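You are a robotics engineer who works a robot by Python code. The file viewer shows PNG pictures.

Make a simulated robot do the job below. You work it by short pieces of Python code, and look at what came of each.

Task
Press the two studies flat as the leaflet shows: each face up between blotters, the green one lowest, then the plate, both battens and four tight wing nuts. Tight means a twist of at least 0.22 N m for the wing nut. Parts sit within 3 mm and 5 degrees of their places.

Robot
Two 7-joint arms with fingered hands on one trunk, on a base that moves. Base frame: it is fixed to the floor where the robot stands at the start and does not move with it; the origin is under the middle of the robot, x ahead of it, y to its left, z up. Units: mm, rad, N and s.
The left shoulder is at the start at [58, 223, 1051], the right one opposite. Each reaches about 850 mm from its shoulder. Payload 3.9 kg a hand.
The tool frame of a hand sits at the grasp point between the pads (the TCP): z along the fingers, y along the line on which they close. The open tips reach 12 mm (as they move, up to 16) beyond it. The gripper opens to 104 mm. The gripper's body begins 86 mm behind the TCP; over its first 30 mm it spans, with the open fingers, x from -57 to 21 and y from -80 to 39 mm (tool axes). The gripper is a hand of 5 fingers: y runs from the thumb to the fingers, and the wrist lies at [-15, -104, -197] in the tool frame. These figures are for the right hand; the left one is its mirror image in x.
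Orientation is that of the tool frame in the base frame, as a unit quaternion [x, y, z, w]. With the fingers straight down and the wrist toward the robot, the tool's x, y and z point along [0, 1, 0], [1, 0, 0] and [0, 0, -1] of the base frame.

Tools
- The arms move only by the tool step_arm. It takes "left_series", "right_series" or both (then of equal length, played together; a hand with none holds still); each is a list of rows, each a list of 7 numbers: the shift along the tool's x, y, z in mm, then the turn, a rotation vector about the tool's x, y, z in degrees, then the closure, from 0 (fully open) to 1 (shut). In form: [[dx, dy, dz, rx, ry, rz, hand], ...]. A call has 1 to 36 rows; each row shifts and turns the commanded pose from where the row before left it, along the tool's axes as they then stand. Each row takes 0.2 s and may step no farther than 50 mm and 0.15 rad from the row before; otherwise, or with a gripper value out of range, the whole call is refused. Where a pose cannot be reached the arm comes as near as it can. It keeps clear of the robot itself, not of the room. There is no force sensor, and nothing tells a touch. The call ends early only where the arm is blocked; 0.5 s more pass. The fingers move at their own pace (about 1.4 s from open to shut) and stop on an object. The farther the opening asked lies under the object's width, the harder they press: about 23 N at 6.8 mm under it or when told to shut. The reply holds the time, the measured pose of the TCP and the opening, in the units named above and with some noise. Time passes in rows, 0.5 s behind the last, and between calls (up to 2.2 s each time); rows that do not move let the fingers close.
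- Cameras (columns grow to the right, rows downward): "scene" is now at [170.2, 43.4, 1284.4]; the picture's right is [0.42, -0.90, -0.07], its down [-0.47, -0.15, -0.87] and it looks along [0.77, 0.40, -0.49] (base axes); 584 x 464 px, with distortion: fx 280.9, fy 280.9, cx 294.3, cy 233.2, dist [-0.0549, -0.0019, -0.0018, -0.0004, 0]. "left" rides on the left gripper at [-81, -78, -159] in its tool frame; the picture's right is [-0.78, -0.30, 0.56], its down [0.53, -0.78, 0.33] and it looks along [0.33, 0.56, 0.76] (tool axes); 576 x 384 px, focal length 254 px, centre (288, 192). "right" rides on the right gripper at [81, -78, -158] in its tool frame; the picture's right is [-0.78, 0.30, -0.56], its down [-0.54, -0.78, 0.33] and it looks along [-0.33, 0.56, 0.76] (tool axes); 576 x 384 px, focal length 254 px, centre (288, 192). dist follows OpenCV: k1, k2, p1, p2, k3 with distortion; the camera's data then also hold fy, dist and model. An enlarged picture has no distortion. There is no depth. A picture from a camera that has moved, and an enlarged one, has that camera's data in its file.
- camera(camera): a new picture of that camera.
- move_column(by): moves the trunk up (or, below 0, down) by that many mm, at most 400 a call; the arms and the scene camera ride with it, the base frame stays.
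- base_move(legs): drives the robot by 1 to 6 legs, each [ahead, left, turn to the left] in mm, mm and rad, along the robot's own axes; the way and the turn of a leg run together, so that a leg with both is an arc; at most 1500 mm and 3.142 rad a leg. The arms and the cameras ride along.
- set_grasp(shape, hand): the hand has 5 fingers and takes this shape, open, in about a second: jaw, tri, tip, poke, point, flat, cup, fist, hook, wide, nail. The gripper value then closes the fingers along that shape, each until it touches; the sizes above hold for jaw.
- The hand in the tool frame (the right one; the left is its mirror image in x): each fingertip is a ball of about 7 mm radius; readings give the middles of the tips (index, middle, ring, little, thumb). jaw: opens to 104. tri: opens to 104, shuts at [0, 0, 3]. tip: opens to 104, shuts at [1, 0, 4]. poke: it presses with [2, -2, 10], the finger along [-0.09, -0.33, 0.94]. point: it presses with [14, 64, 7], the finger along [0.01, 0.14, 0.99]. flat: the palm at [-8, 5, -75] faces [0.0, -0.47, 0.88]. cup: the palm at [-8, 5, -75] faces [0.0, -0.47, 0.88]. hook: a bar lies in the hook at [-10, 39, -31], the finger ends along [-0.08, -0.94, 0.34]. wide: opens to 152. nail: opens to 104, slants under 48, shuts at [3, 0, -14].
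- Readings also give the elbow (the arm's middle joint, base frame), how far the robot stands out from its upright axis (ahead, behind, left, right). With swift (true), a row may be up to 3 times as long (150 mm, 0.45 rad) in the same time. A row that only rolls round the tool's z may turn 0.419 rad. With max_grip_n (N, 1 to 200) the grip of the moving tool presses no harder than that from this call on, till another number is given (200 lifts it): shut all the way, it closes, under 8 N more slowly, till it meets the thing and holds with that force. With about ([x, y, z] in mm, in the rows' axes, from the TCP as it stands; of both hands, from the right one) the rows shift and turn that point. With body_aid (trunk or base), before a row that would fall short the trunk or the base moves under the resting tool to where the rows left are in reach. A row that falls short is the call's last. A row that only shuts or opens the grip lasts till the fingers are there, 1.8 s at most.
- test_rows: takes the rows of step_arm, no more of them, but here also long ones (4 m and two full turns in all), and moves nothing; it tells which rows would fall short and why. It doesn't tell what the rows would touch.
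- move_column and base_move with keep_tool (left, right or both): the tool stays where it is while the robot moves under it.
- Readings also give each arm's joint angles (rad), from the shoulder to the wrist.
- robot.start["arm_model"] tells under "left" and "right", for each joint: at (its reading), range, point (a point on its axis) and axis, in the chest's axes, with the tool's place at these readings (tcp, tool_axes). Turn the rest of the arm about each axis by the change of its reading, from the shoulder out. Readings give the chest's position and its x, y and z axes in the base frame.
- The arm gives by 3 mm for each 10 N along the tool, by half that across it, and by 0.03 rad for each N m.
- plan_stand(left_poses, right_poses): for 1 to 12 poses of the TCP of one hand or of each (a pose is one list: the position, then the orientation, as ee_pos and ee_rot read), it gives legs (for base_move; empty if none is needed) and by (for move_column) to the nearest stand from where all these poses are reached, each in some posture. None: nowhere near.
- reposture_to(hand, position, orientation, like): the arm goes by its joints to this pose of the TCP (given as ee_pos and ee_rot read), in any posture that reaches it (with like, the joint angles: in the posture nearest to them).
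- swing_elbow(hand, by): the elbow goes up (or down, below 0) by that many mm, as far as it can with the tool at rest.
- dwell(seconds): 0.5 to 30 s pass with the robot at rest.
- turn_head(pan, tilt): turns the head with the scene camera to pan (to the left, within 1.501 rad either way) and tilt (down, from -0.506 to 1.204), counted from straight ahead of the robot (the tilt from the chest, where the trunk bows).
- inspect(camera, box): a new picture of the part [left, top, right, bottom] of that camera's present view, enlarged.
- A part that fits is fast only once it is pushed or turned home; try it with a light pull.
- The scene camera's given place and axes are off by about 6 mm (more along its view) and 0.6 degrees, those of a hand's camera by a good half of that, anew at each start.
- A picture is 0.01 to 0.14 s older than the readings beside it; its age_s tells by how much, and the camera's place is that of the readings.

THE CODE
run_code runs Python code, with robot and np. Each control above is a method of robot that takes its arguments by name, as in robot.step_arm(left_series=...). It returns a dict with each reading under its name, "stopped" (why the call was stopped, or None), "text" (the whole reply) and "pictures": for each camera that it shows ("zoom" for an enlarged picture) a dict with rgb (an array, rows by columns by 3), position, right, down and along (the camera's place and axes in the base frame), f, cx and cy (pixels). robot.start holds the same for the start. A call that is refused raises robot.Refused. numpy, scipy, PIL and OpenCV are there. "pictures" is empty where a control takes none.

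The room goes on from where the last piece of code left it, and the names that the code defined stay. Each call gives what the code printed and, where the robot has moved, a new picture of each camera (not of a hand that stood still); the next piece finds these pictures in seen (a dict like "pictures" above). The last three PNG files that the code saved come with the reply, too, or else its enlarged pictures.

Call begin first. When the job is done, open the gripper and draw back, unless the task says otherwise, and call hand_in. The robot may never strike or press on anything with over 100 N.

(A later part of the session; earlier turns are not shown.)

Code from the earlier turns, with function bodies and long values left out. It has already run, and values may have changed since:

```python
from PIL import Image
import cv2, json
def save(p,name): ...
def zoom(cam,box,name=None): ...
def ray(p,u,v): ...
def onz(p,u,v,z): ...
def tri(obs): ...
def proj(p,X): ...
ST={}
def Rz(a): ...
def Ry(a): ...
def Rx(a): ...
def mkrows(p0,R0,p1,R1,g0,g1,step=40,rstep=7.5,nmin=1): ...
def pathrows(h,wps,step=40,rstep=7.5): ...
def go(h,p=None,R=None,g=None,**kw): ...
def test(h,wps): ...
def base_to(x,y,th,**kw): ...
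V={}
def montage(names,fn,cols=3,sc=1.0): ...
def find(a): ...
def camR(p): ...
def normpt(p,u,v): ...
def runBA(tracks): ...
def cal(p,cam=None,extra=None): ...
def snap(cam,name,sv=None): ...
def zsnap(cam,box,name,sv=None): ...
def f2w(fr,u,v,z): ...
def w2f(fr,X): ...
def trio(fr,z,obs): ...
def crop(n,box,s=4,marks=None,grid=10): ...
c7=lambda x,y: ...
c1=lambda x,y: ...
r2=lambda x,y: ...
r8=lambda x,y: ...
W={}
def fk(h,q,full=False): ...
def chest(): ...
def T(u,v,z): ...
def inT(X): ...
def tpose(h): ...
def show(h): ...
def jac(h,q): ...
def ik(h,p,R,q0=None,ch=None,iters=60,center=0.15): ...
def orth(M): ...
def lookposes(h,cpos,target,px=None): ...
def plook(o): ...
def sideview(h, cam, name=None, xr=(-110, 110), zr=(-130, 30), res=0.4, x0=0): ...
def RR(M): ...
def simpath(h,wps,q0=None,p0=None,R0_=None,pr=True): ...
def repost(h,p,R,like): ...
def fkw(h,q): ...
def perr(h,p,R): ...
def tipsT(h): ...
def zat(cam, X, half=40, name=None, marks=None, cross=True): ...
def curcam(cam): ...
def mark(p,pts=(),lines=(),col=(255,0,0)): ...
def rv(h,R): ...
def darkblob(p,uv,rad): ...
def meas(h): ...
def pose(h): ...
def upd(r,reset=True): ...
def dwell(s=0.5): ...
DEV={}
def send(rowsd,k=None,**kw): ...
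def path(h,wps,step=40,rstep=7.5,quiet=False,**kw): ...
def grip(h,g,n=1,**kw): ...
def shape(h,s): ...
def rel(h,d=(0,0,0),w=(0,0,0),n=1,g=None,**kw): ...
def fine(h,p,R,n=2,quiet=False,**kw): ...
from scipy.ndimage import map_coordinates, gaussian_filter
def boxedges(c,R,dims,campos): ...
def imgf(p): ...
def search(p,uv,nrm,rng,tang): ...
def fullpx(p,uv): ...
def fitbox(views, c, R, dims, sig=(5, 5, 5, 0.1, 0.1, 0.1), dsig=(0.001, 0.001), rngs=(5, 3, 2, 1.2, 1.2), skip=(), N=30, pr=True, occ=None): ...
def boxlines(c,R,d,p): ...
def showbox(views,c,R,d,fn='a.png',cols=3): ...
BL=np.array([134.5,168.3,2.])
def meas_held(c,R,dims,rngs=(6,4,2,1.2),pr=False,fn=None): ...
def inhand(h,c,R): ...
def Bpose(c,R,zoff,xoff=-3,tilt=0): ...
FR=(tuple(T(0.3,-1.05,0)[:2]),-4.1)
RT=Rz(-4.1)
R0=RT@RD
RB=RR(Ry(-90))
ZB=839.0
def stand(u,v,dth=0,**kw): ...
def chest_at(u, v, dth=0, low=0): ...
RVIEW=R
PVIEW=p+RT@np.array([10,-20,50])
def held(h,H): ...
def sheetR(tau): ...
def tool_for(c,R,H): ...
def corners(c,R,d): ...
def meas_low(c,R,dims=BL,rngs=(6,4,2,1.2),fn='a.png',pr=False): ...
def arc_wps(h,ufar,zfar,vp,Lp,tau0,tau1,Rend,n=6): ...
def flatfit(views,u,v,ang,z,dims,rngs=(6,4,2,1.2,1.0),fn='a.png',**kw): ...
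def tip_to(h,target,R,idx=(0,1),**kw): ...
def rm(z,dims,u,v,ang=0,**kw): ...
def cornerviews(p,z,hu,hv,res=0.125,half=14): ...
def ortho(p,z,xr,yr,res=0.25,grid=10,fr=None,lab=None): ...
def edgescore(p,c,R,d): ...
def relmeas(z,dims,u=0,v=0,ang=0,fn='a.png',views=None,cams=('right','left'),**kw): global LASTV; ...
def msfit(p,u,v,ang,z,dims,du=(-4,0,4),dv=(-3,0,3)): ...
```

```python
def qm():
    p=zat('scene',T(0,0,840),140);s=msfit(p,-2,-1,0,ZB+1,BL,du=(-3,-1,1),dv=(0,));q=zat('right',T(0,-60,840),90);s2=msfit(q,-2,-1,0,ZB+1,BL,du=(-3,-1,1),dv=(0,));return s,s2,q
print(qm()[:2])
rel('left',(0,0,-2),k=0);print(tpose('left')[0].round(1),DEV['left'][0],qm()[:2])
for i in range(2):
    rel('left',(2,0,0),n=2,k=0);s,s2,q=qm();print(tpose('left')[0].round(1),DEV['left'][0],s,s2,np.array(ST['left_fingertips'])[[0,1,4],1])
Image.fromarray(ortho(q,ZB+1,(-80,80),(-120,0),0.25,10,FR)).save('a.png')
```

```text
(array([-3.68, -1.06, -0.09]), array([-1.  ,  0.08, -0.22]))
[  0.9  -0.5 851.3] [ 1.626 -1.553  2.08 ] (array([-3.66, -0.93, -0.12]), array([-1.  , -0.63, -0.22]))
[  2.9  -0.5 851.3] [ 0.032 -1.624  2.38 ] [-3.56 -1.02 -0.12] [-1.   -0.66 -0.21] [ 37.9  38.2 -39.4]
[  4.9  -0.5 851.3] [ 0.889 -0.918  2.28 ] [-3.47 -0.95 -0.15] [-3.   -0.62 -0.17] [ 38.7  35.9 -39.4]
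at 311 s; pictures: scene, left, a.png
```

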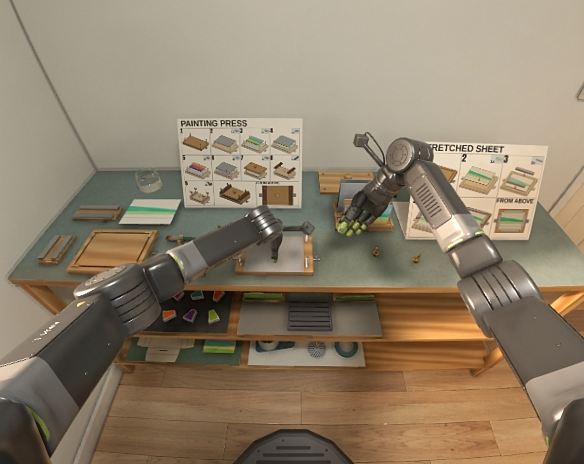

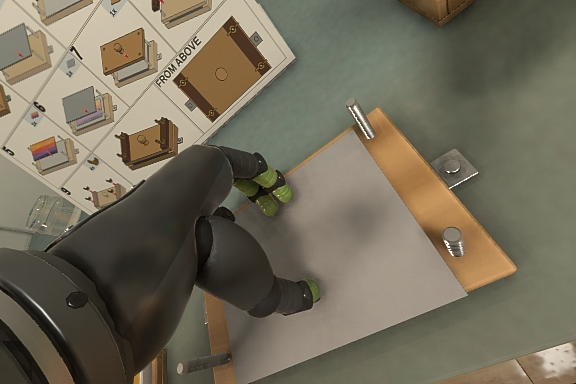

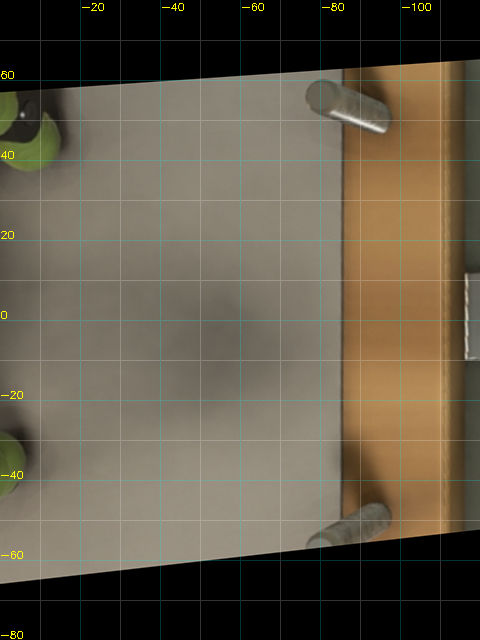

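```python
rel('left',(0,0,20),n=4,k=0)
go('left',T(-122,0,870),R0,k=0,quiet=True)
go('left',T(-122,0,853.3),R0,k=0,step=5);print(DEV['left'][0],tipsT('left'))
def qm():
    p=zat('right',T(0,0,840),140);b=flatfit([p],0,0,0,ZB-9,(139.4,221,18),fn=None,rngs=(3,2,1.2,1));return msfit(p,-2+b[0],b[1],0,ZB+1,BL,du=(-2,0,2),dv=(0,))-b
for i in range(5):
    rel('left',(4 if i==0 else 1.5,0,0),n=2,k=0);s=qm();print(tpose('left')[0].round(1),DEV['left'][0],s)
    if s[0]>-0.8: break
save(zat('left',T(-70,0,842),30),'b.png')
```

```text
left T [-122.    -0.   853.3] x [-0.  1.  0.] y [ 1. -0. -0.] z [ 0. -0. -1.] open 63.1 q [ 0.86  0.42 -1.33  1.63  0.32 -1.28  1.24] elb [-370.  281. 1077.]
[ 1.76 -1.23 -1.2 ] [[ -83.6   -8.3  849.5]
 [ -83.9    7.9  849.1]
 [-128.7   25.2  907.6]
 [-130.4   35.4  914.5]
 [-160.8    0.4  849.8]]
[-118.    -0.   853.3] [ 1.137 -0.788 -0.9  ] [-3.2   0.77 -0.21]
[-116.5   -0.   853.3] [ 1.739 -0.737 -1.9  ] [-0.82  1.7  -0.14]
[-115.    -0.   853.3] [-0.146 -0.966 -0.3  ] [-3.18  1.73 -0.16]
[-113.5   -0.   853.3] [ 0.541 -0.709  0.3  ] [-2.83  0.71 -0.5 ]
[-112.    -0.   853.3] [ 0.017 -0.338  0.6  ] [-3.01  1.76 -0.17]
at 318 s; pictures: scene, left, b.png
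```

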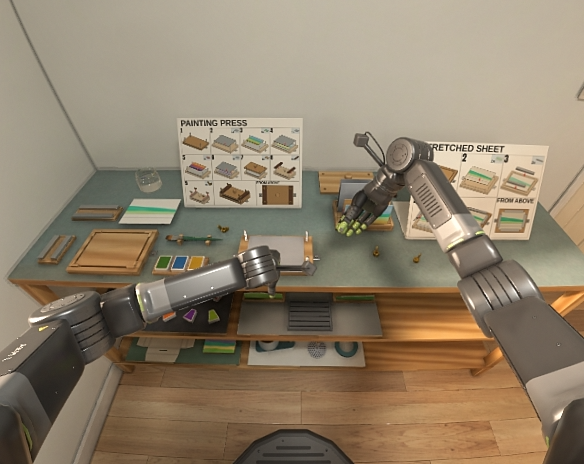

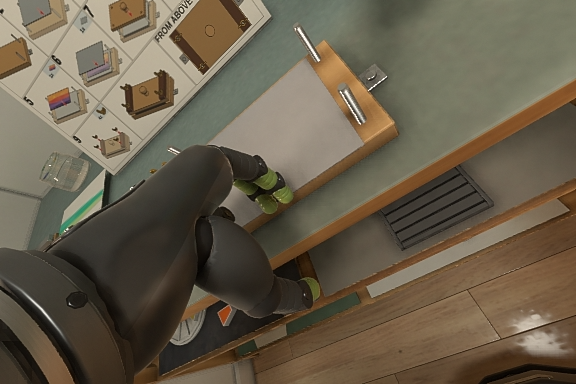

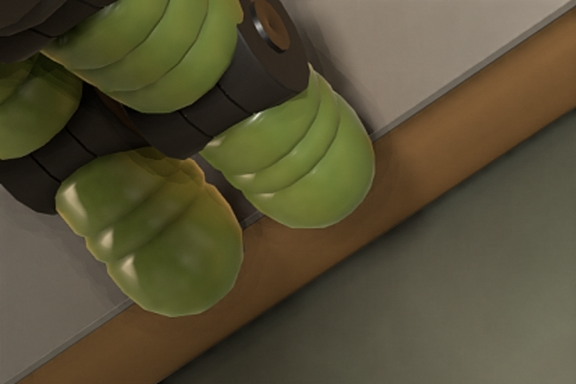

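```python
ims=[]
for i in range(2):
    rel('left',(1.5,0,0),n=2,k=0)
    p=zat('right',T(0,0,840),170);q=zat('left',T(-68,-75,840),40)
    print(tpose('left')[0].round(1),DEV['left'][0]);relmeas(ZB+1,BL,-2,0,views=[p],fn=None,du=(-2,0,2),dv=(-1,1))
    ims+=[ortho(p,ZB+1,(-80,80),(-120,120),0.4,10,FR),q['rgb']]
montage(ims,'a.png',cols=2)
```

```text
[-110.5   -0.   853.3] [ 0.712 -1.584 -1.2  ]
right sheet-base [-1.47  1.25 -0.53] base [ 0.69 -1.12 -0.12]
[-109.    -0.   853.3] [-0.225 -1.042 -0.7  ]
right sheet-base [ 0.87  1.02 -0.05] base [ 1.06 -1.1   0.04]
at 319 s; pictures: scene, a.png
```

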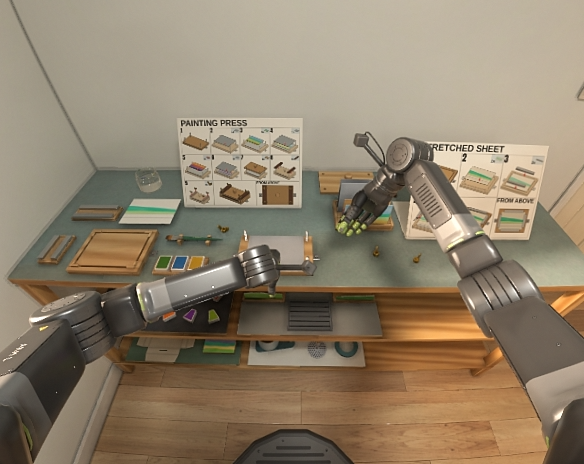

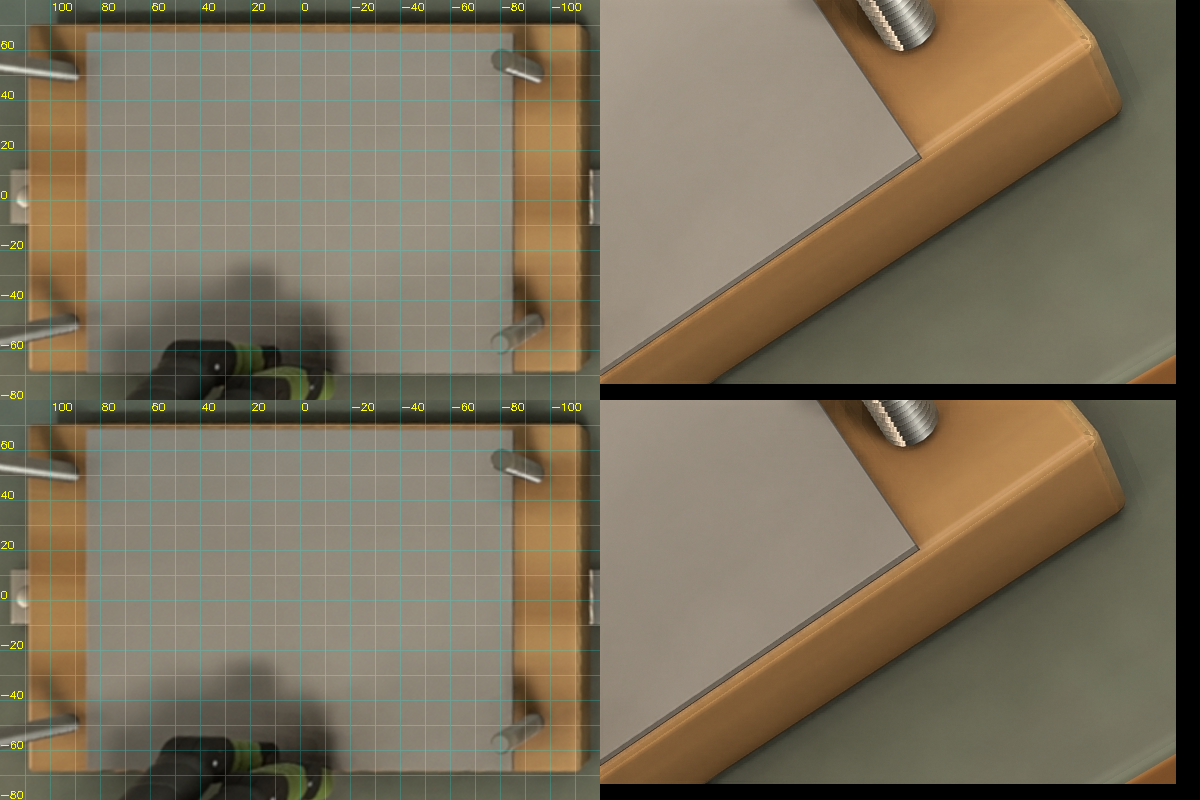

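```python
rel('left',(-6,0,0),n=2);rel('left',(0,0,60),n=3)
path('right',[(T(-120,-330,1080),RR(Ry(-10)))],quiet=True)
o=lookposes('left',T(0,0,1120),T(0,0,840),px=(420,170));plook(o)
```

```text
0 tcp [-87. -47. 952.] z [ 0.13 -0.41 -0.9 ] y [-0.5   0.76 -0.42] mg 0.07 q [ 1.2 -0.  -1.   0.9  1.  -1.9  2.9] wr [ -74.  -53. 1175.] el [-301.  146. 1148.]
1 tcp [-96. -22. 952.] z [ 0.02 -0.43 -0.9 ] y [-0.29  0.86 -0.42] mg 0.21 q [ 1.3  0.1 -1.4  1.1  1.3 -1.8  2.7] wr [ -85.  -32. 1175.] el [-289.  191. 1184.]
2 tcp [-99.   3. 952.] z [-0.09 -0.42 -0.9 ] y [-0.05  0.91 -0.42] mg 0.28 q [ 1.4  0.2 -1.5  1.2  1.3 -1.7  2.5] wr [ -91.   -9. 1175.] el [-289.  219. 1203.]
3 tcp [-95.  29. 952.] z [-0.19 -0.38 -0.9 ] y [ 0.18  0.89 -0.42] mg 0.33 q [ 1.4  0.3 -1.6  1.2  1.3 -1.7  2.2] wr [ -90.   15. 1175.] el [-291.  238. 1210.]
4 tcp [-84.  52. 952.] z [-0.29 -0.32 -0.9 ] y [ 0.41  0.81 -0.42] mg 0.37 q [ 1.4  0.3 -1.5  1.2  1.2 -1.6  1.9] wr [ -83.   37. 1175.] el [-295.  251. 1210.]
5 tcp [-68.  72. 952.] z [-0.36 -0.23 -0.9 ] y [ 0.6   0.68 -0.42] mg 0.42 q [ 1.4  0.3 -1.5  1.1  1.2 -1.6  1.6] wr [ -71.   58. 1175.] el [-297.  256. 1206.]
6 tcp [-47.  87. 952.] z [-0.41 -0.13 -0.9 ] y [ 0.76  0.5  -0.42] mg 0.48 q [ 1.3  0.3 -1.4  1.   1.1 -1.5  1.2] wr [ -53.   74. 1175.] el [-297.  252. 1200.]
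7 tcp [-22.  96. 952.] z [-0.43 -0.02 -0.9 ] y [ 0.86  0.29 -0.42] mg 0.55 q [ 1.3  0.3 -1.4  0.9  1.1 -1.5  0.9] wr [ -32.   85. 1175.] el [-294.  236. 1195.]
8 tcp [  3.  99. 952.] z [-0.42  0.09 -0.9 ] y [ 0.91  0.05 -0.42] mg 0.59 q [ 1.3  0.2 -1.3  0.7  1.1 -1.4  0.5] wr [  -9.   91. 1175.] el [-288.  207. 1196.]
9 tcp [ 29.  95. 952.] z [-0.38  0.19 -0.9 ] y [ 0.89 -0.18 -0.42] mg 0.20 q [ 1.4 -0.  -1.2  0.2  1.1 -1.2 -0. ] wr [  15.   90. 1175.] el [-282.  140. 1215.]
at 324 s; pictures: scene, right, left
```

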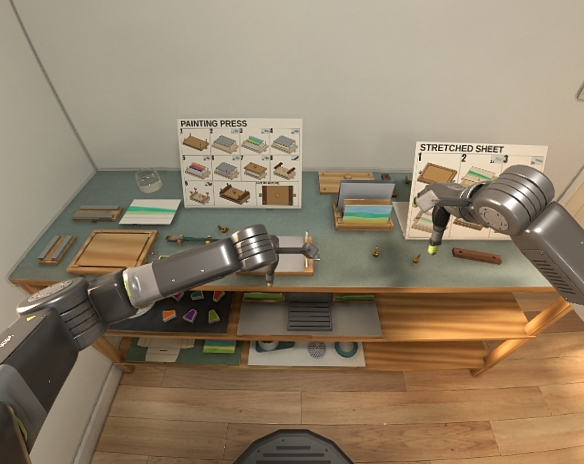

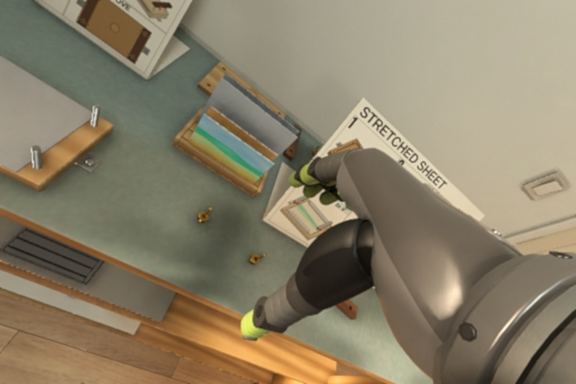

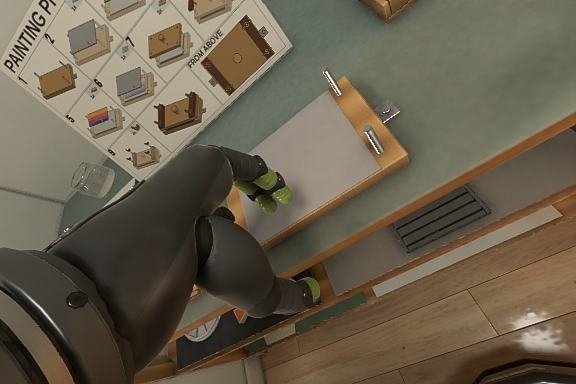

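```python
a,PTOP,RTOP,q,mg,pts=o[5]
go('left',PTOP,RTOP);dwell(0.5)
def topcheck(z,hu,hv,fn='a.png',half=12,cam='left'):
    p=zat(cam,T(0,0,z),150);V['top']=p
    ims=[]
    for su in(1,-1):
        for sv in(1,-1):
            q=zat(cam,T(su*hu,sv*hv,z),45);ims.append(ortho(q,z,(su*hu-half,su*hu+half),(sv*hv-2*half,sv*hv+2*half),0.08,2,FR))
    montage(ims,fn,cols=2);return p
p=topcheck(ZB+1,67,95)
relmeas(ZB+1,BL,0,0,views=[p],fn='b.png',du=(-2,0,2),dv=(-1,1))
```

```text
left T [-65.1  73.3 953.1] x [-0.712  0.695  0.103] y [ 0.603  0.679 -0.418] z [-0.36  -0.236 -0.903] open 63.1 q [ 1.11  0.27 -1.02  1.13  0.76 -1.8   1.42] elb [-313.  237. 1141.]
left sheet-base [ 0.01 -0.9  -0.13] base [-0.25 -0.5  -0.04]
at 327 s; pictures: scene, left, a.png, b.png
```

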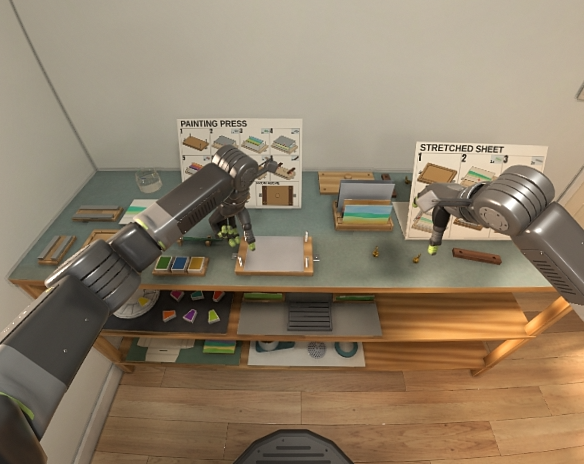

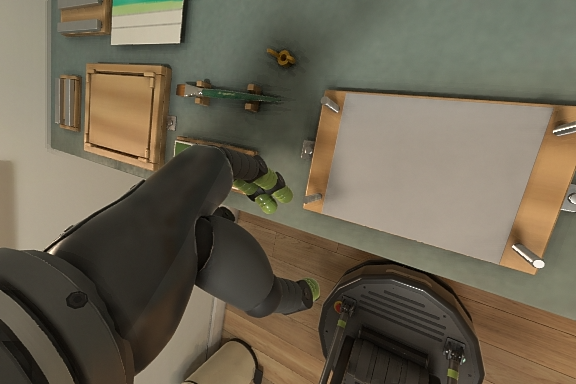

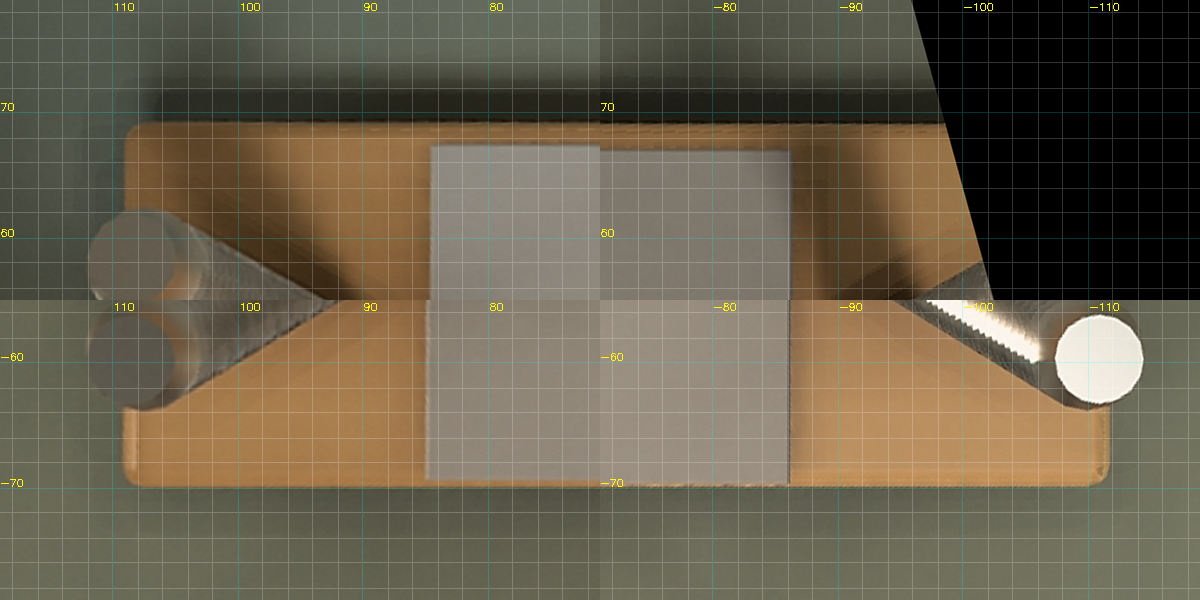

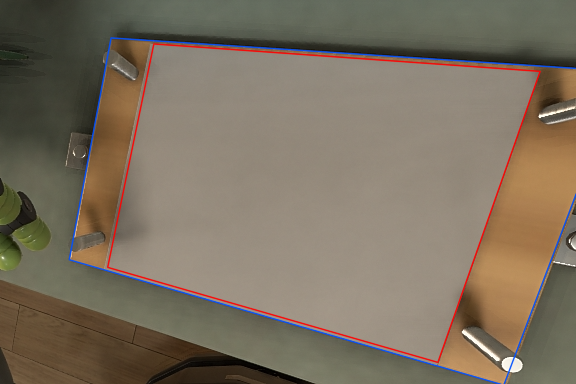

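```python
BL=np.array([136,170,2.]);ZB=839.3
go('left',T(-120,60,1100),R0,quiet=True)
go('right',T(-200,-330,1130),RR(Ry(-60)),quiet=True)
go('right',T(-200,-290,1130),RB,quiet=True)
shape('right','wide')
grip('left',0.923)
stand(-435,-270)
gL,gR=inT(W['gL']),inT(W['gR']);print(gL,gR,inT(W['oL']),inT(W['b1L']),inT(W['b2L']))
path('left',[(T(80,-200,1050),R0)],quiet=True)
fine('left',T(gL[0]-1.5,gL[1]-18,950),R0);dwell(.5);print(tipsT('left'),ST['left_opening'])
p=zat('left',T(gL[0]+10,gL[1]-25,924),60,'t')
Image.fromarray(mark(p,[W[k] for k in('gL','oL','b1L')],lines=[[W['gL'],W['gR']],[W['oL'],W['oR']]])).save('a.png')
```

```text
base [661.2, 357.1, -0.073] chest [628.6, 357.7, 1272.2]
T stand [-437.7 -271.8    0. ]
[ 123.68  -211.997  923.927] [ 123.558 -358.269  923.329] [ 150.774 -212.063  923.676] [ 183.044 -200.827  961.86 ] [ 203.005 -201.183  962.408]
left T [ 122.4 -230.2  949.9] x [ 0.     1.    -0.001] y [ 1.    -0.     0.001] z [ 0.001 -0.001 -1.   ] open 8.4 q [ 1.04  0.32 -1.19  1.48  0.5  -1.36  1.06] elb [-153.   38. 1119.]
[[ 133.3 -239.1  946.8]
 [ 132.4 -220.8  946.1]
 [ 115.5 -205.8 1005.6]
 [ 115.1 -193.2 1012.1]
 [ 109.3 -230.2  946.8]] 8.4
at 344 s; pictures: scene, right, left, a.png
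```

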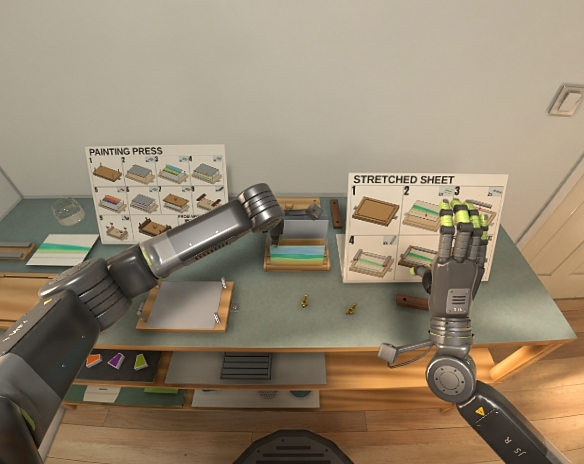

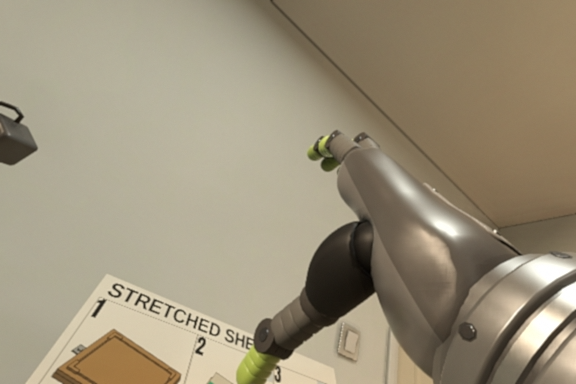

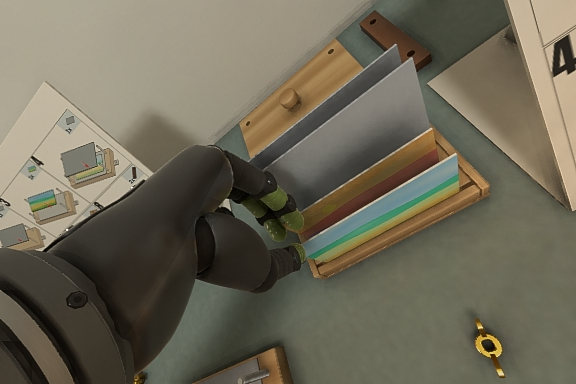

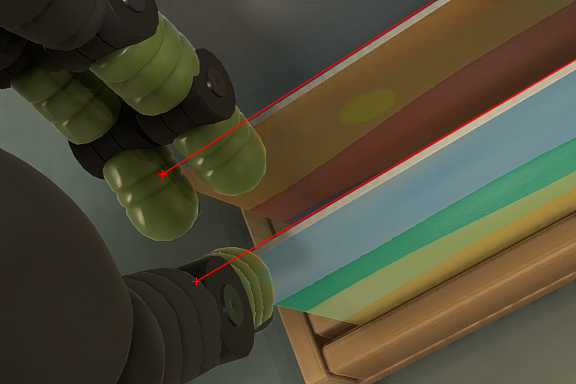

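```python
go('left',T(gL[0]-1.5,gL[1]-18,918.5),R0,step=4);print(DEV['left'])
a=zat('left',T(gL[0]+10,gL[1]-25,924),60,'t')
rel('left',(1,0,0),g=1.0,max_grip_n=10);grip('left',1.0);dwell(0.5);print(ST['left_opening'],ST['left_fingertips'])
b=zat('left',T(gL[0]+10,gL[1]-25,924),60,'t')
rel('left',(1.5,0,30),n=6);print(DEV['left'])
montage([mark(p,lines=[[W['gL'],W['gR']],[W['oL'],W['oR']]]) for p in(a,b)],'a.png',cols=2)
```

```text
left T [ 122.2 -230.3  918.7] x [0. 1. 0.] y [ 1. -0.  0.] z [ 0.  0. -1.] open 8.4 q [ 1.    0.31 -1.21  1.44  0.45 -1.31  1.06] elb [-158.   29. 1106.]
(array([ 0.027, -0.987,  0.8  ]), array([ 1.464, -1.363, -0.597]))
0.1 [[-8.5, 6.9, 3.9], [8.7, 6.2, 2.8], [24.5, -6.0, -65.0], [36.9, -6.2, -70.3], [-0.3, -5.2, 3.1]]
(array([ 0.729, -1.578, -0.048]), array([ 0.717, -0.668, -0.293]))
at 350 s; pictures: scene, left, a.png
```

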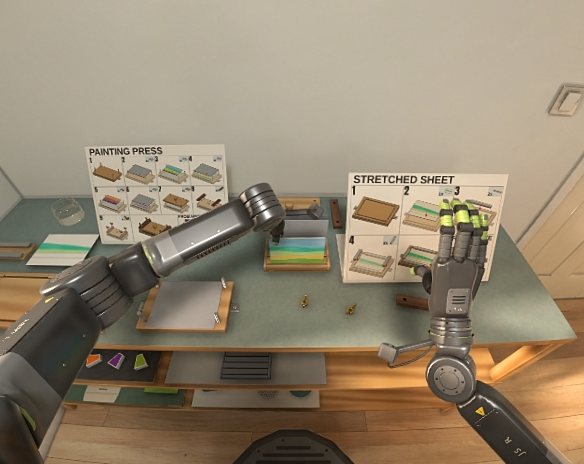

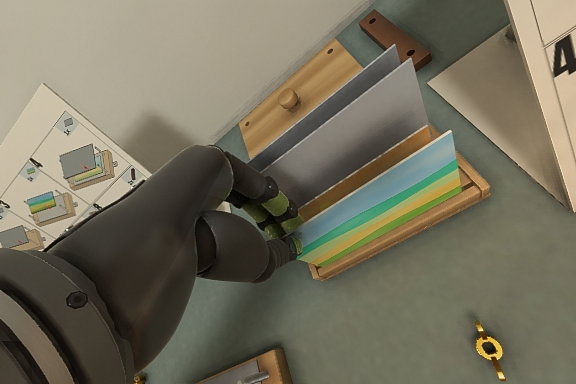

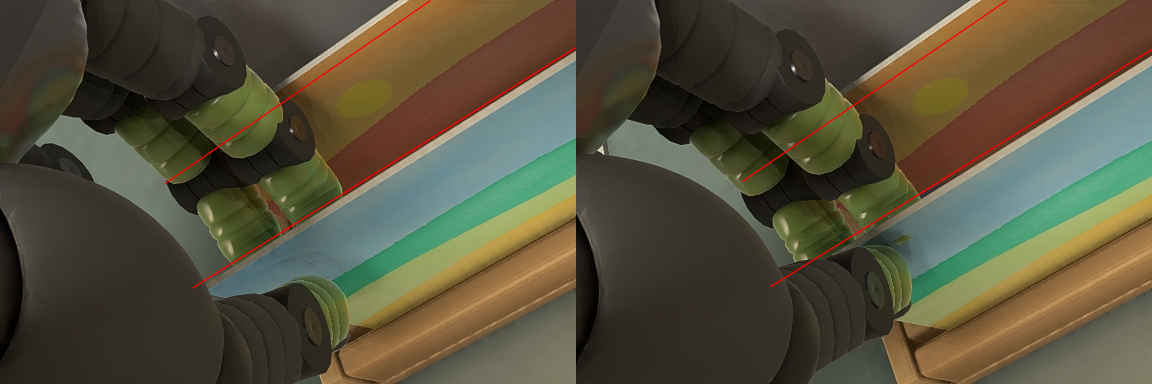

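```python
path('left',[(T(120,-230,1030),R0),(T(50,-195,1130),R0)],step=15,quiet=True)
fine('left',T(50,-195,1130),R0)
fine('right',T(-10,-320,1090),RB)
RS=RT@np.array([[0,0,1],[0,1,0],[-1,0,0.]]).T
c=T(46,-195-55,1130+5-48)
vs=[zat('left',c,125),zat('scene',c,110),snap('right','hr')]
c,R,d=fitbox(vs,c,RS,(97,147,2),dsig=(5,5),rngs=(10,7,5,3,2,1.2,1.2));showbox(vs,c,R,d)
```

```text
left T [  50.  -195.3 1130. ] x [0. 1. 0.] y [ 1. -0.  0.] z [ 0.  0. -1.] open 0.1 q [ 1.26  0.45 -1.    1.9   0.77 -1.82  1.09] elb [-137.   74. 1190.]
right T [ -10.1 -319.8 1089.6] x [-0.001  1.    -0.001] y [-0.     0.001  1.   ] z [1.    0.001 0.   ] open 152.0 q [-0.    0.21 -0.78  1.91 -2.12 -0.86  1.92] elb [-418. -552.  950.]
c [  48.37 -248.83 1084.07] dims [ 96.6 146.5   2. ] axes(T)
 [[0.038, -0.011, 0.999], [-0.008, 1.0, 0.012], [-0.999, -0.008, 0.038]]
 resid [(0, 0, 25, -0.05), (0, 1, 29, -0.0), (0, 2, 11, 0.27), (0, 3, 17, -0.23), (1, 0, 23, 0.08), (1, 1, 0, -0.73), (1, 2, 29, 0.21), (1, 3, 17, 0.06), (2, 0, 23, -0.05), (2, 1, 29, 0.03), (2, 2, 26, -0.13), (2, 3, 16, 0.34)]
at 358 s; pictures: scene, right, left, a.png
```

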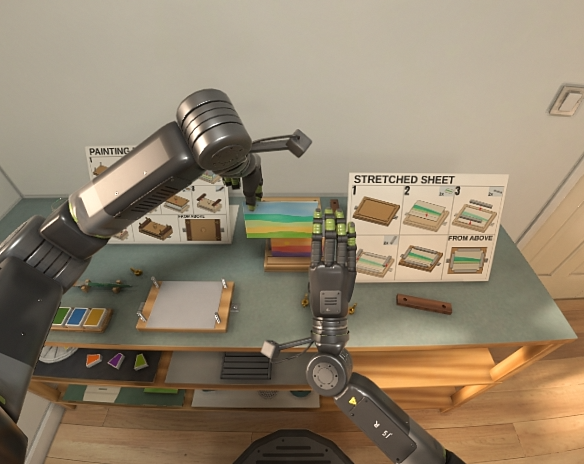

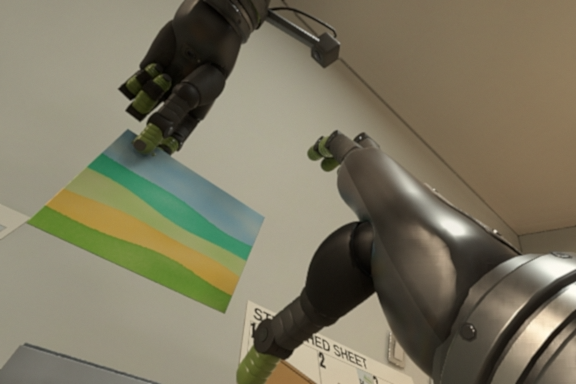

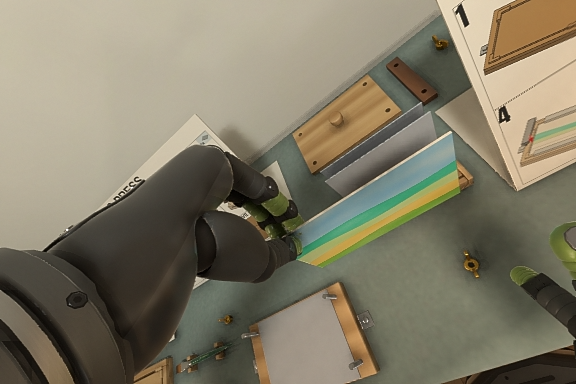

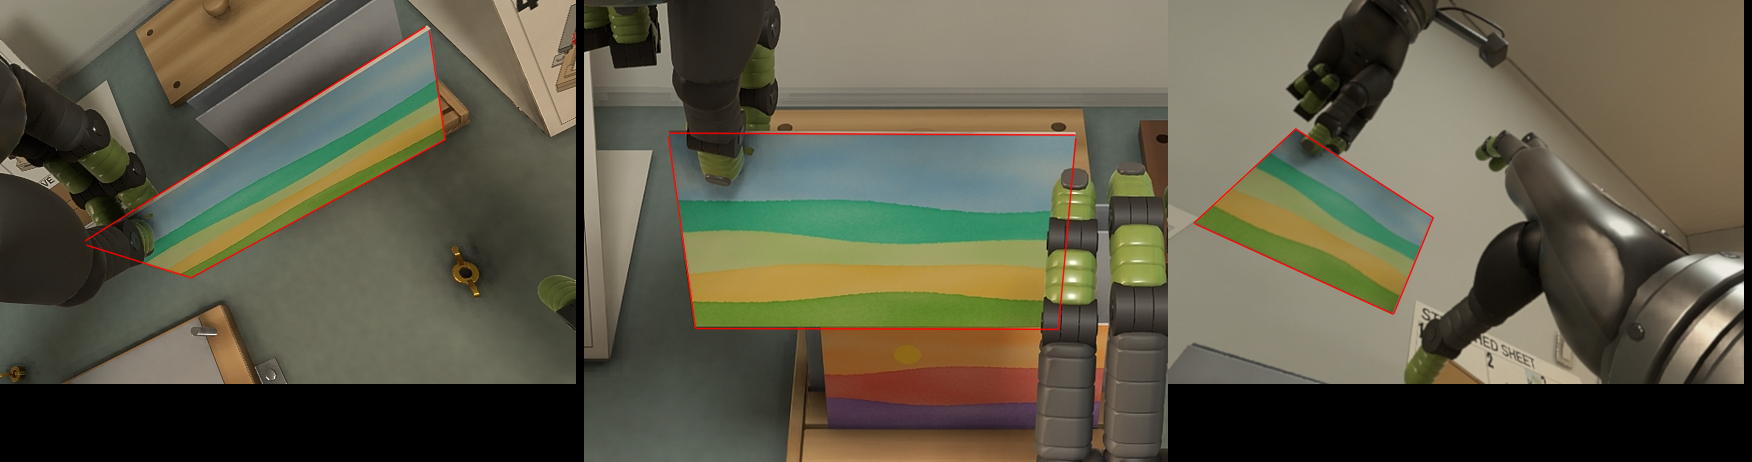

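```python
SD=np.array([97,147,2.])
grip('right',1-113/152)
pB,RBs=Bpose(c,R,0.0,xoff=-1)
fine('right',pB-RBs[:,2]*30,RBs,quiet=True)
c,R=meas_held(c,R,SD);pB,RBs=Bpose(c,R,0.0,xoff=-1)
go('right',pB-RBs[:,2]*20,RBs,quiet=True);go('right',pB,RBs,step=6)
def edges_in(h,c,R,w): ci,Ri=inhand(h,c,R);return [(ci+Ri[:,0]*s*w/2).round(1) for s in(1,-1)],Ri[:,1].round(3)
c,R=meas_held(c,R,SD);print(edges_in('right',c,R,97),ST['right_fingertips'])
ims=[]
for op in(104,99,93):
    grip('right',1-op/152,max_grip_n=5);dwell(0.7);print(op,ST['right_opening'],ST['right_fingertips'])
    c,R=meas_held(c,R,SD);print(edges_in('right',c,R,97))
    p=zat('right',pB+RBs@np.array([0,-50,0]),30);ims.append(mark(p,lines=boxlines(c,R,SD,p)))
    p=zat('left',pB+RBs@np.array([-10,50,0]),45);ims.append(mark(p,lines=boxlines(c,R,SD,p)))
montage(ims[::2]+ims[1::2],'a.png')
```

```text
right T [  48.4 -246.7 1085.1] x [-0.008  1.     0.013] y [ 0.037 -0.012  0.999] z [ 0.999  0.008 -0.037] open 113.4 q [ 0.18  0.   -0.81  1.64 -2.09 -0.86  1.89] elb [-360. -481.  953.]
([array([-1.4, 47.9,  1.9]), array([ -1.5, -49.1,   2.2])], array([ 1.   , -0.002, -0.012])) [[6.1, 62.6, 0.2], [-11.2, 63.1, 1.0], [-28.4, 64.2, -1.8], [-43.0, 60.2, -21.1], [-0.2, -64.3, -0.6]]
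104 104.9 [[6.1, 58.6, 3.3], [-10.8, 58.6, 3.1], [-27.4, 60.1, -0.9], [-42.7, 57.4, -18.6], [0.4, -59.1, 2.3]]
([array([-1.2, 49.4,  1.8]), array([ -1.4, -47.6,   1. ])], array([ 1.   , -0.003, -0.005]))
99 97.3 [[6.1, 55.5, 3.4], [-11.1, 56.7, 4.5], [-27.4, 57.1, -0.5], [-41.7, 53.0, -16.5], [-0.1, -57.7, 2.6]]
([array([-1.2, 48.7,  2.4]), array([ -0.5, -48.3,   1.2])], array([ 1.   ,  0.008, -0.012]))
93 94.3 [[6.6, 54.5, 4.2], [-11.4, 54.7, 4.1], [-26.4, 52.0, -0.5], [-43.6, 51.2, -15.7], [0.1, -54.3, 2.5]]
([array([-1.4, 49. ,  2.9]), array([ -1.3, -48. ,   3.4])], array([ 0.999,  0.   , -0.048]))
at 369 s; pictures: scene, right, a.png
```

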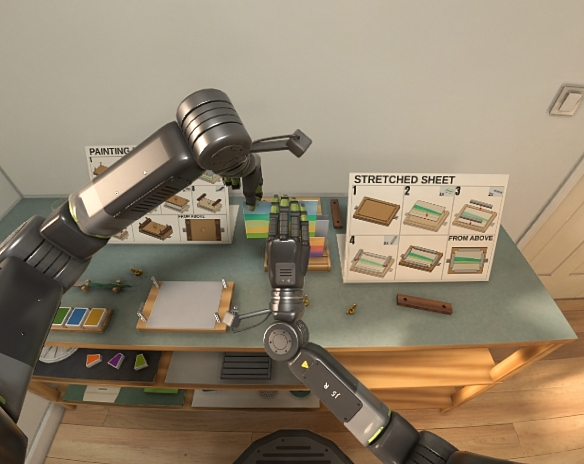

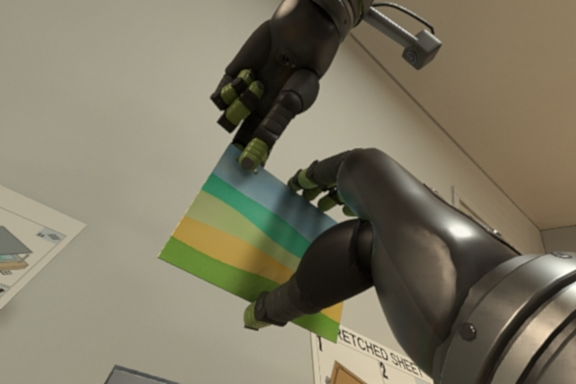

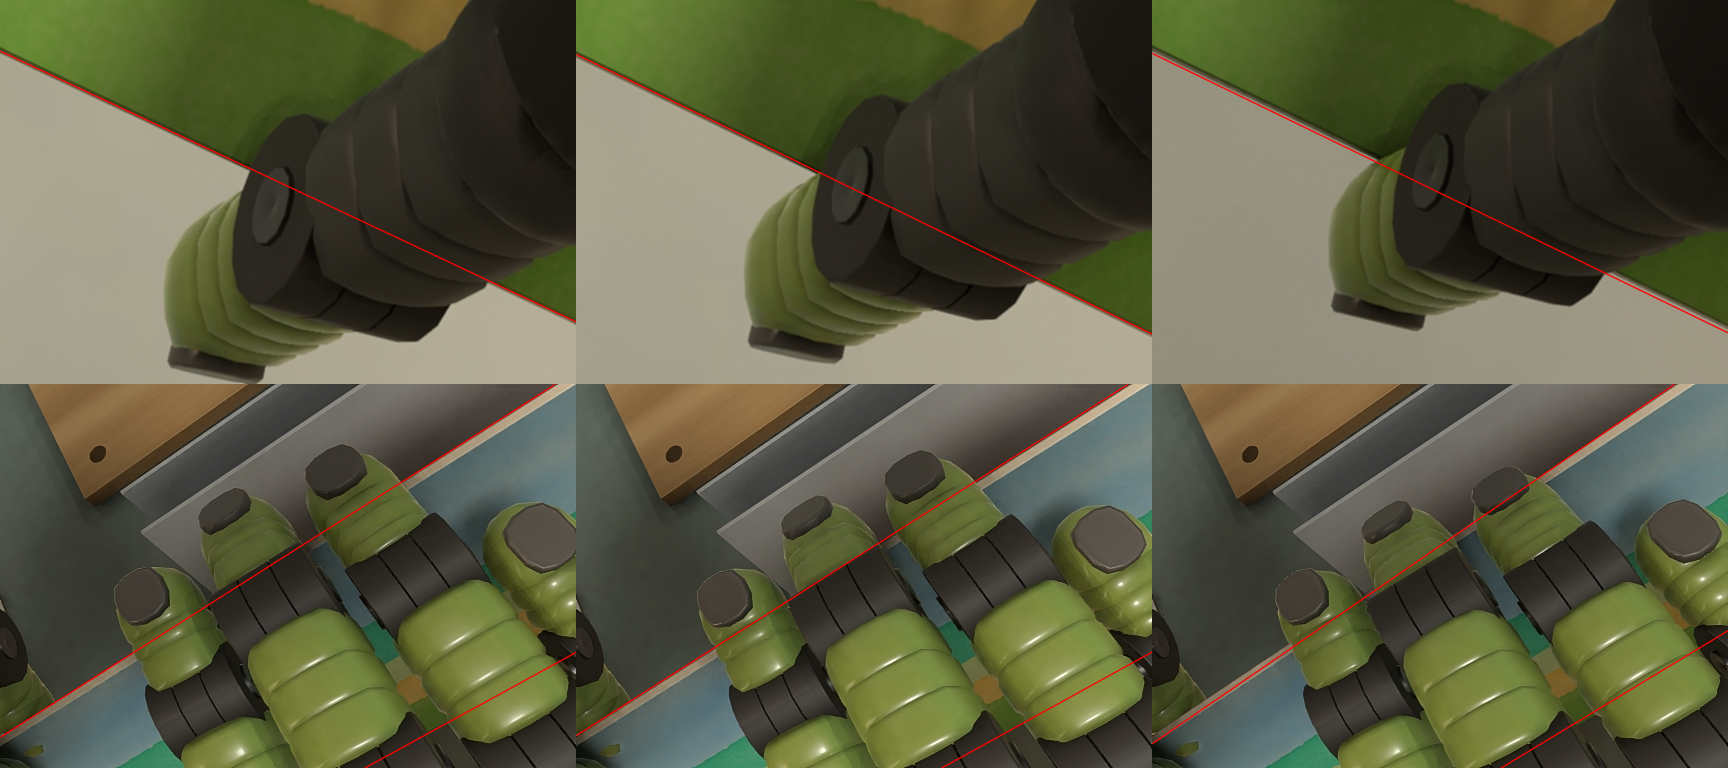

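```python
grip('right',1-108/152);dwell(0.5)
c,R=meas_held(c,R,SD);print(edges_in('right',c,R,97))
pB,RBs=Bpose(c,R,-2.5,xoff=-1);go('right',pB,RBs,step=3)
c,R=meas_held(c,R,SD);print(edges_in('right',c,R,97))
grip('right',1-100/152);dwell(0.5)
grip('right',1-93/152,max_grip_n=5);dwell(1.5);print(ST['right_opening'],ST['right_fingertips'])
c,R=meas_held(c,R,SD);print(edges_in('right',c,R,97))
ims=[]
for cam,X,h in(('right',[0,-50,0],30),('right',[-5,50,0],35),('left',[-10,50,0],45)):
    p=zat(cam,pB+RBs@np.array(X),h);ims.append(mark(p,lines=boxlines(c,R,SD,p)))
montage(ims,'a.png')
```

```text
([array([-1.4, 49.2,  3. ]), array([ -1.3, -47.8,   3.2])], array([ 0.999,  0.002, -0.046]))
right T [  53.6 -246.3 1085.1] x [-0.053  0.998  0.017] y [ 0.036 -0.015  0.999] z [ 0.998  0.053 -0.035] open 106.4 q [ 0.2   0.02 -0.82  1.64 -2.08 -0.83  1.93] elb [-352. -486.  955.]
([array([-1.9, 46.7, -0.8]), array([ -0.5, -50.3,  -1.8])], array([ 1.   ,  0.014, -0.017]))
98.3 [[6.2, 55.0, 3.5], [-10.8, 52.6, 4.0], [-28.2, 52.7, 0.0], [-41.3, 47.6, -14.0], [-0.9, -57.7, 1.8]]
([array([-1.7, 46.2, -3. ]), array([ -0.2, -50.7,  -2. ])], array([1.   , 0.015, 0.019]))
at 376 s; pictures: scene, right, a.png
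```

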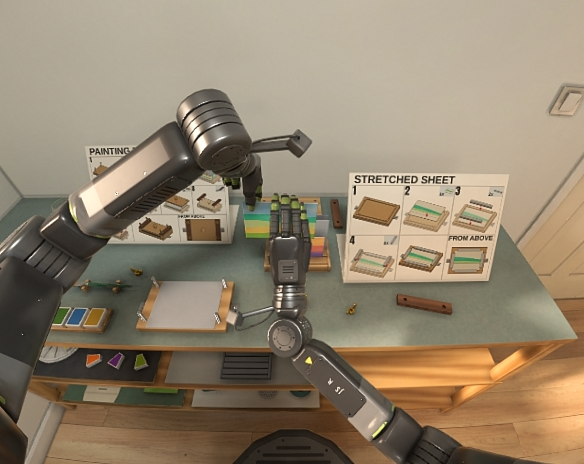

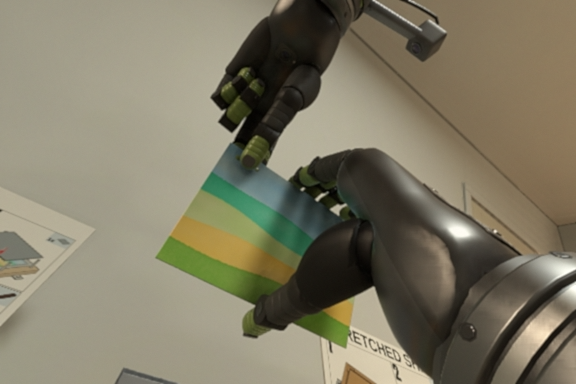

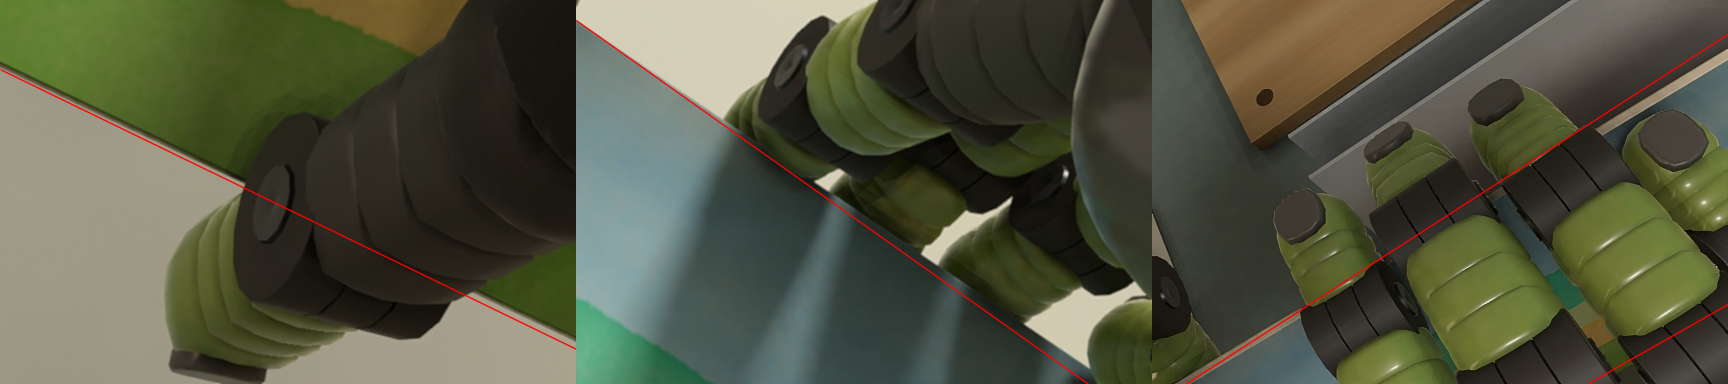

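```python
grip('left',0.85,max_grip_n=200);dwell(1.0)
c,R=meas_held(c,R,SD);print(edges_in('right',c,R,97),ST['right_opening'],ST['right_fingertips'])
rel('left',(0,5,30),n=3)
c,R=meas_held(c,R,SD,fn='a.png');print(edges_in('right',c,R,97),ST['right_opening'],ST['right_fingertips'])
```

```text
([array([-0. , 45.6, -3.9]), array([  1.4, -51.1,   2.4])], array([0.998, 0.019, 0.062])) 92.2 [[5.7, 54.5, 4.5], [-10.9, 53.0, 3.9], [-27.1, 53.8, 0.1], [-42.8, 54.3, -16.7], [0.0, -54.1, 2.7]]
([array([-2.2, 42.3, -4.4]), array([ -1.5, -54.3,   4. ])], array([0.999, 0.011, 0.035])) 92.0 [[5.7, 54.5, 4.5], [-10.9, 53.0, 3.9], [-27.1, 53.8, 0.1], [-42.8, 54.3, -16.7], [0.0, -54.1, 2.7]]
at 380 s; pictures: scene, right, left, a.png
```

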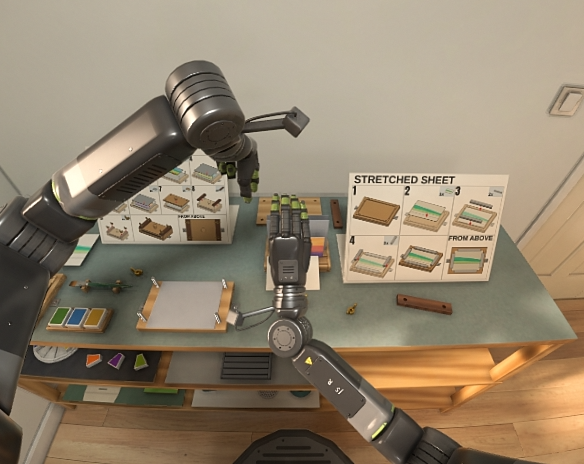

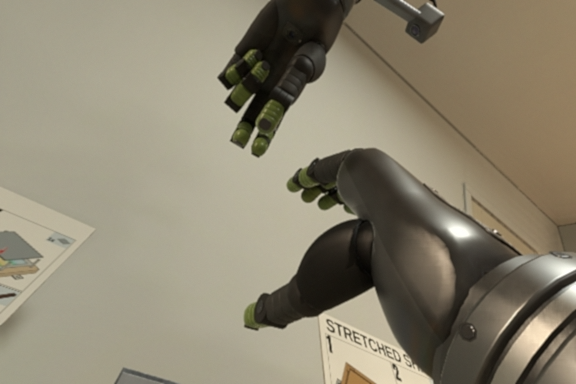

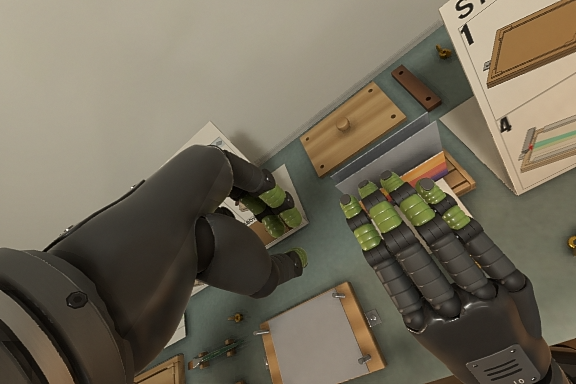

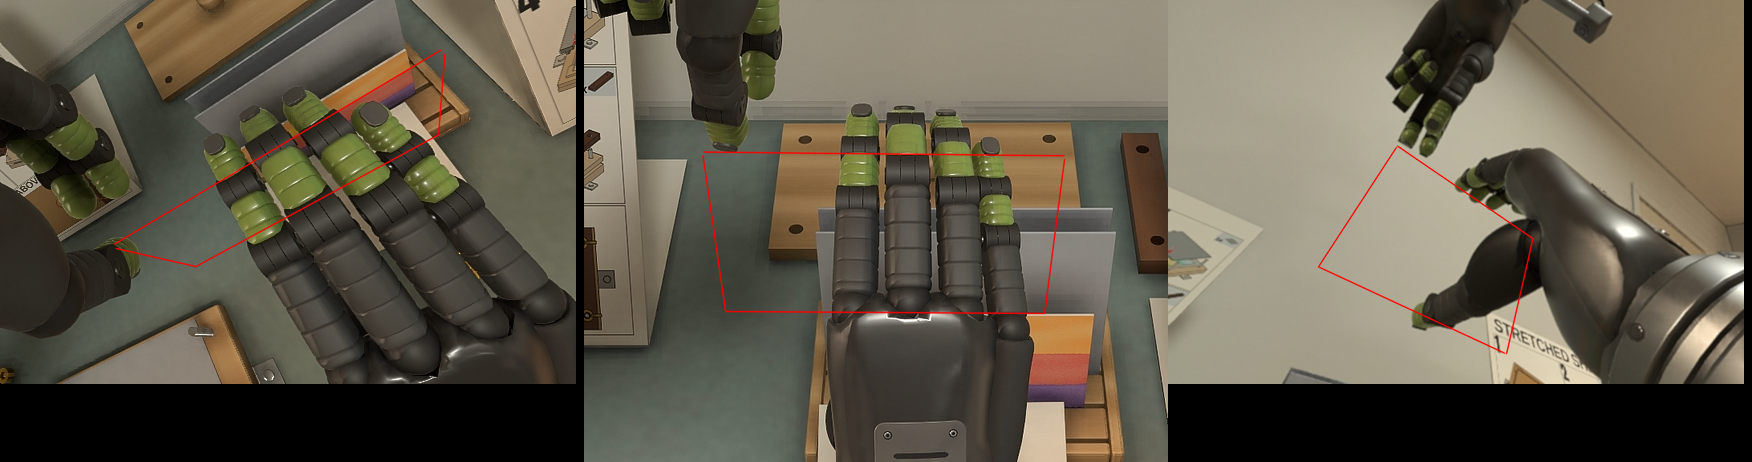

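```python
go('right',T(-40,-430,1120),RB,quiet=True)
go('left',T(40,-150,1080),R0)
a=zat('left',T(70,-260,830),150);b=zat('scene',T(70,-260,830),170);V['d1']=a;V['d2']=b
montage([a['rgb'],b['rgb']],'a.png',cols=2)
```

```text
left T [  39.7 -150.8 1079.9] x [-0.002  1.     0.   ] y [ 1.     0.002 -0.   ] z [ 0. -0. -1.] open 15.9 q [ 1.18  0.63 -1.08  2.    0.76 -1.67  1.12] elb [-171.  130. 1174.]
at 384 s; pictures: scene, right, left, a.png
```

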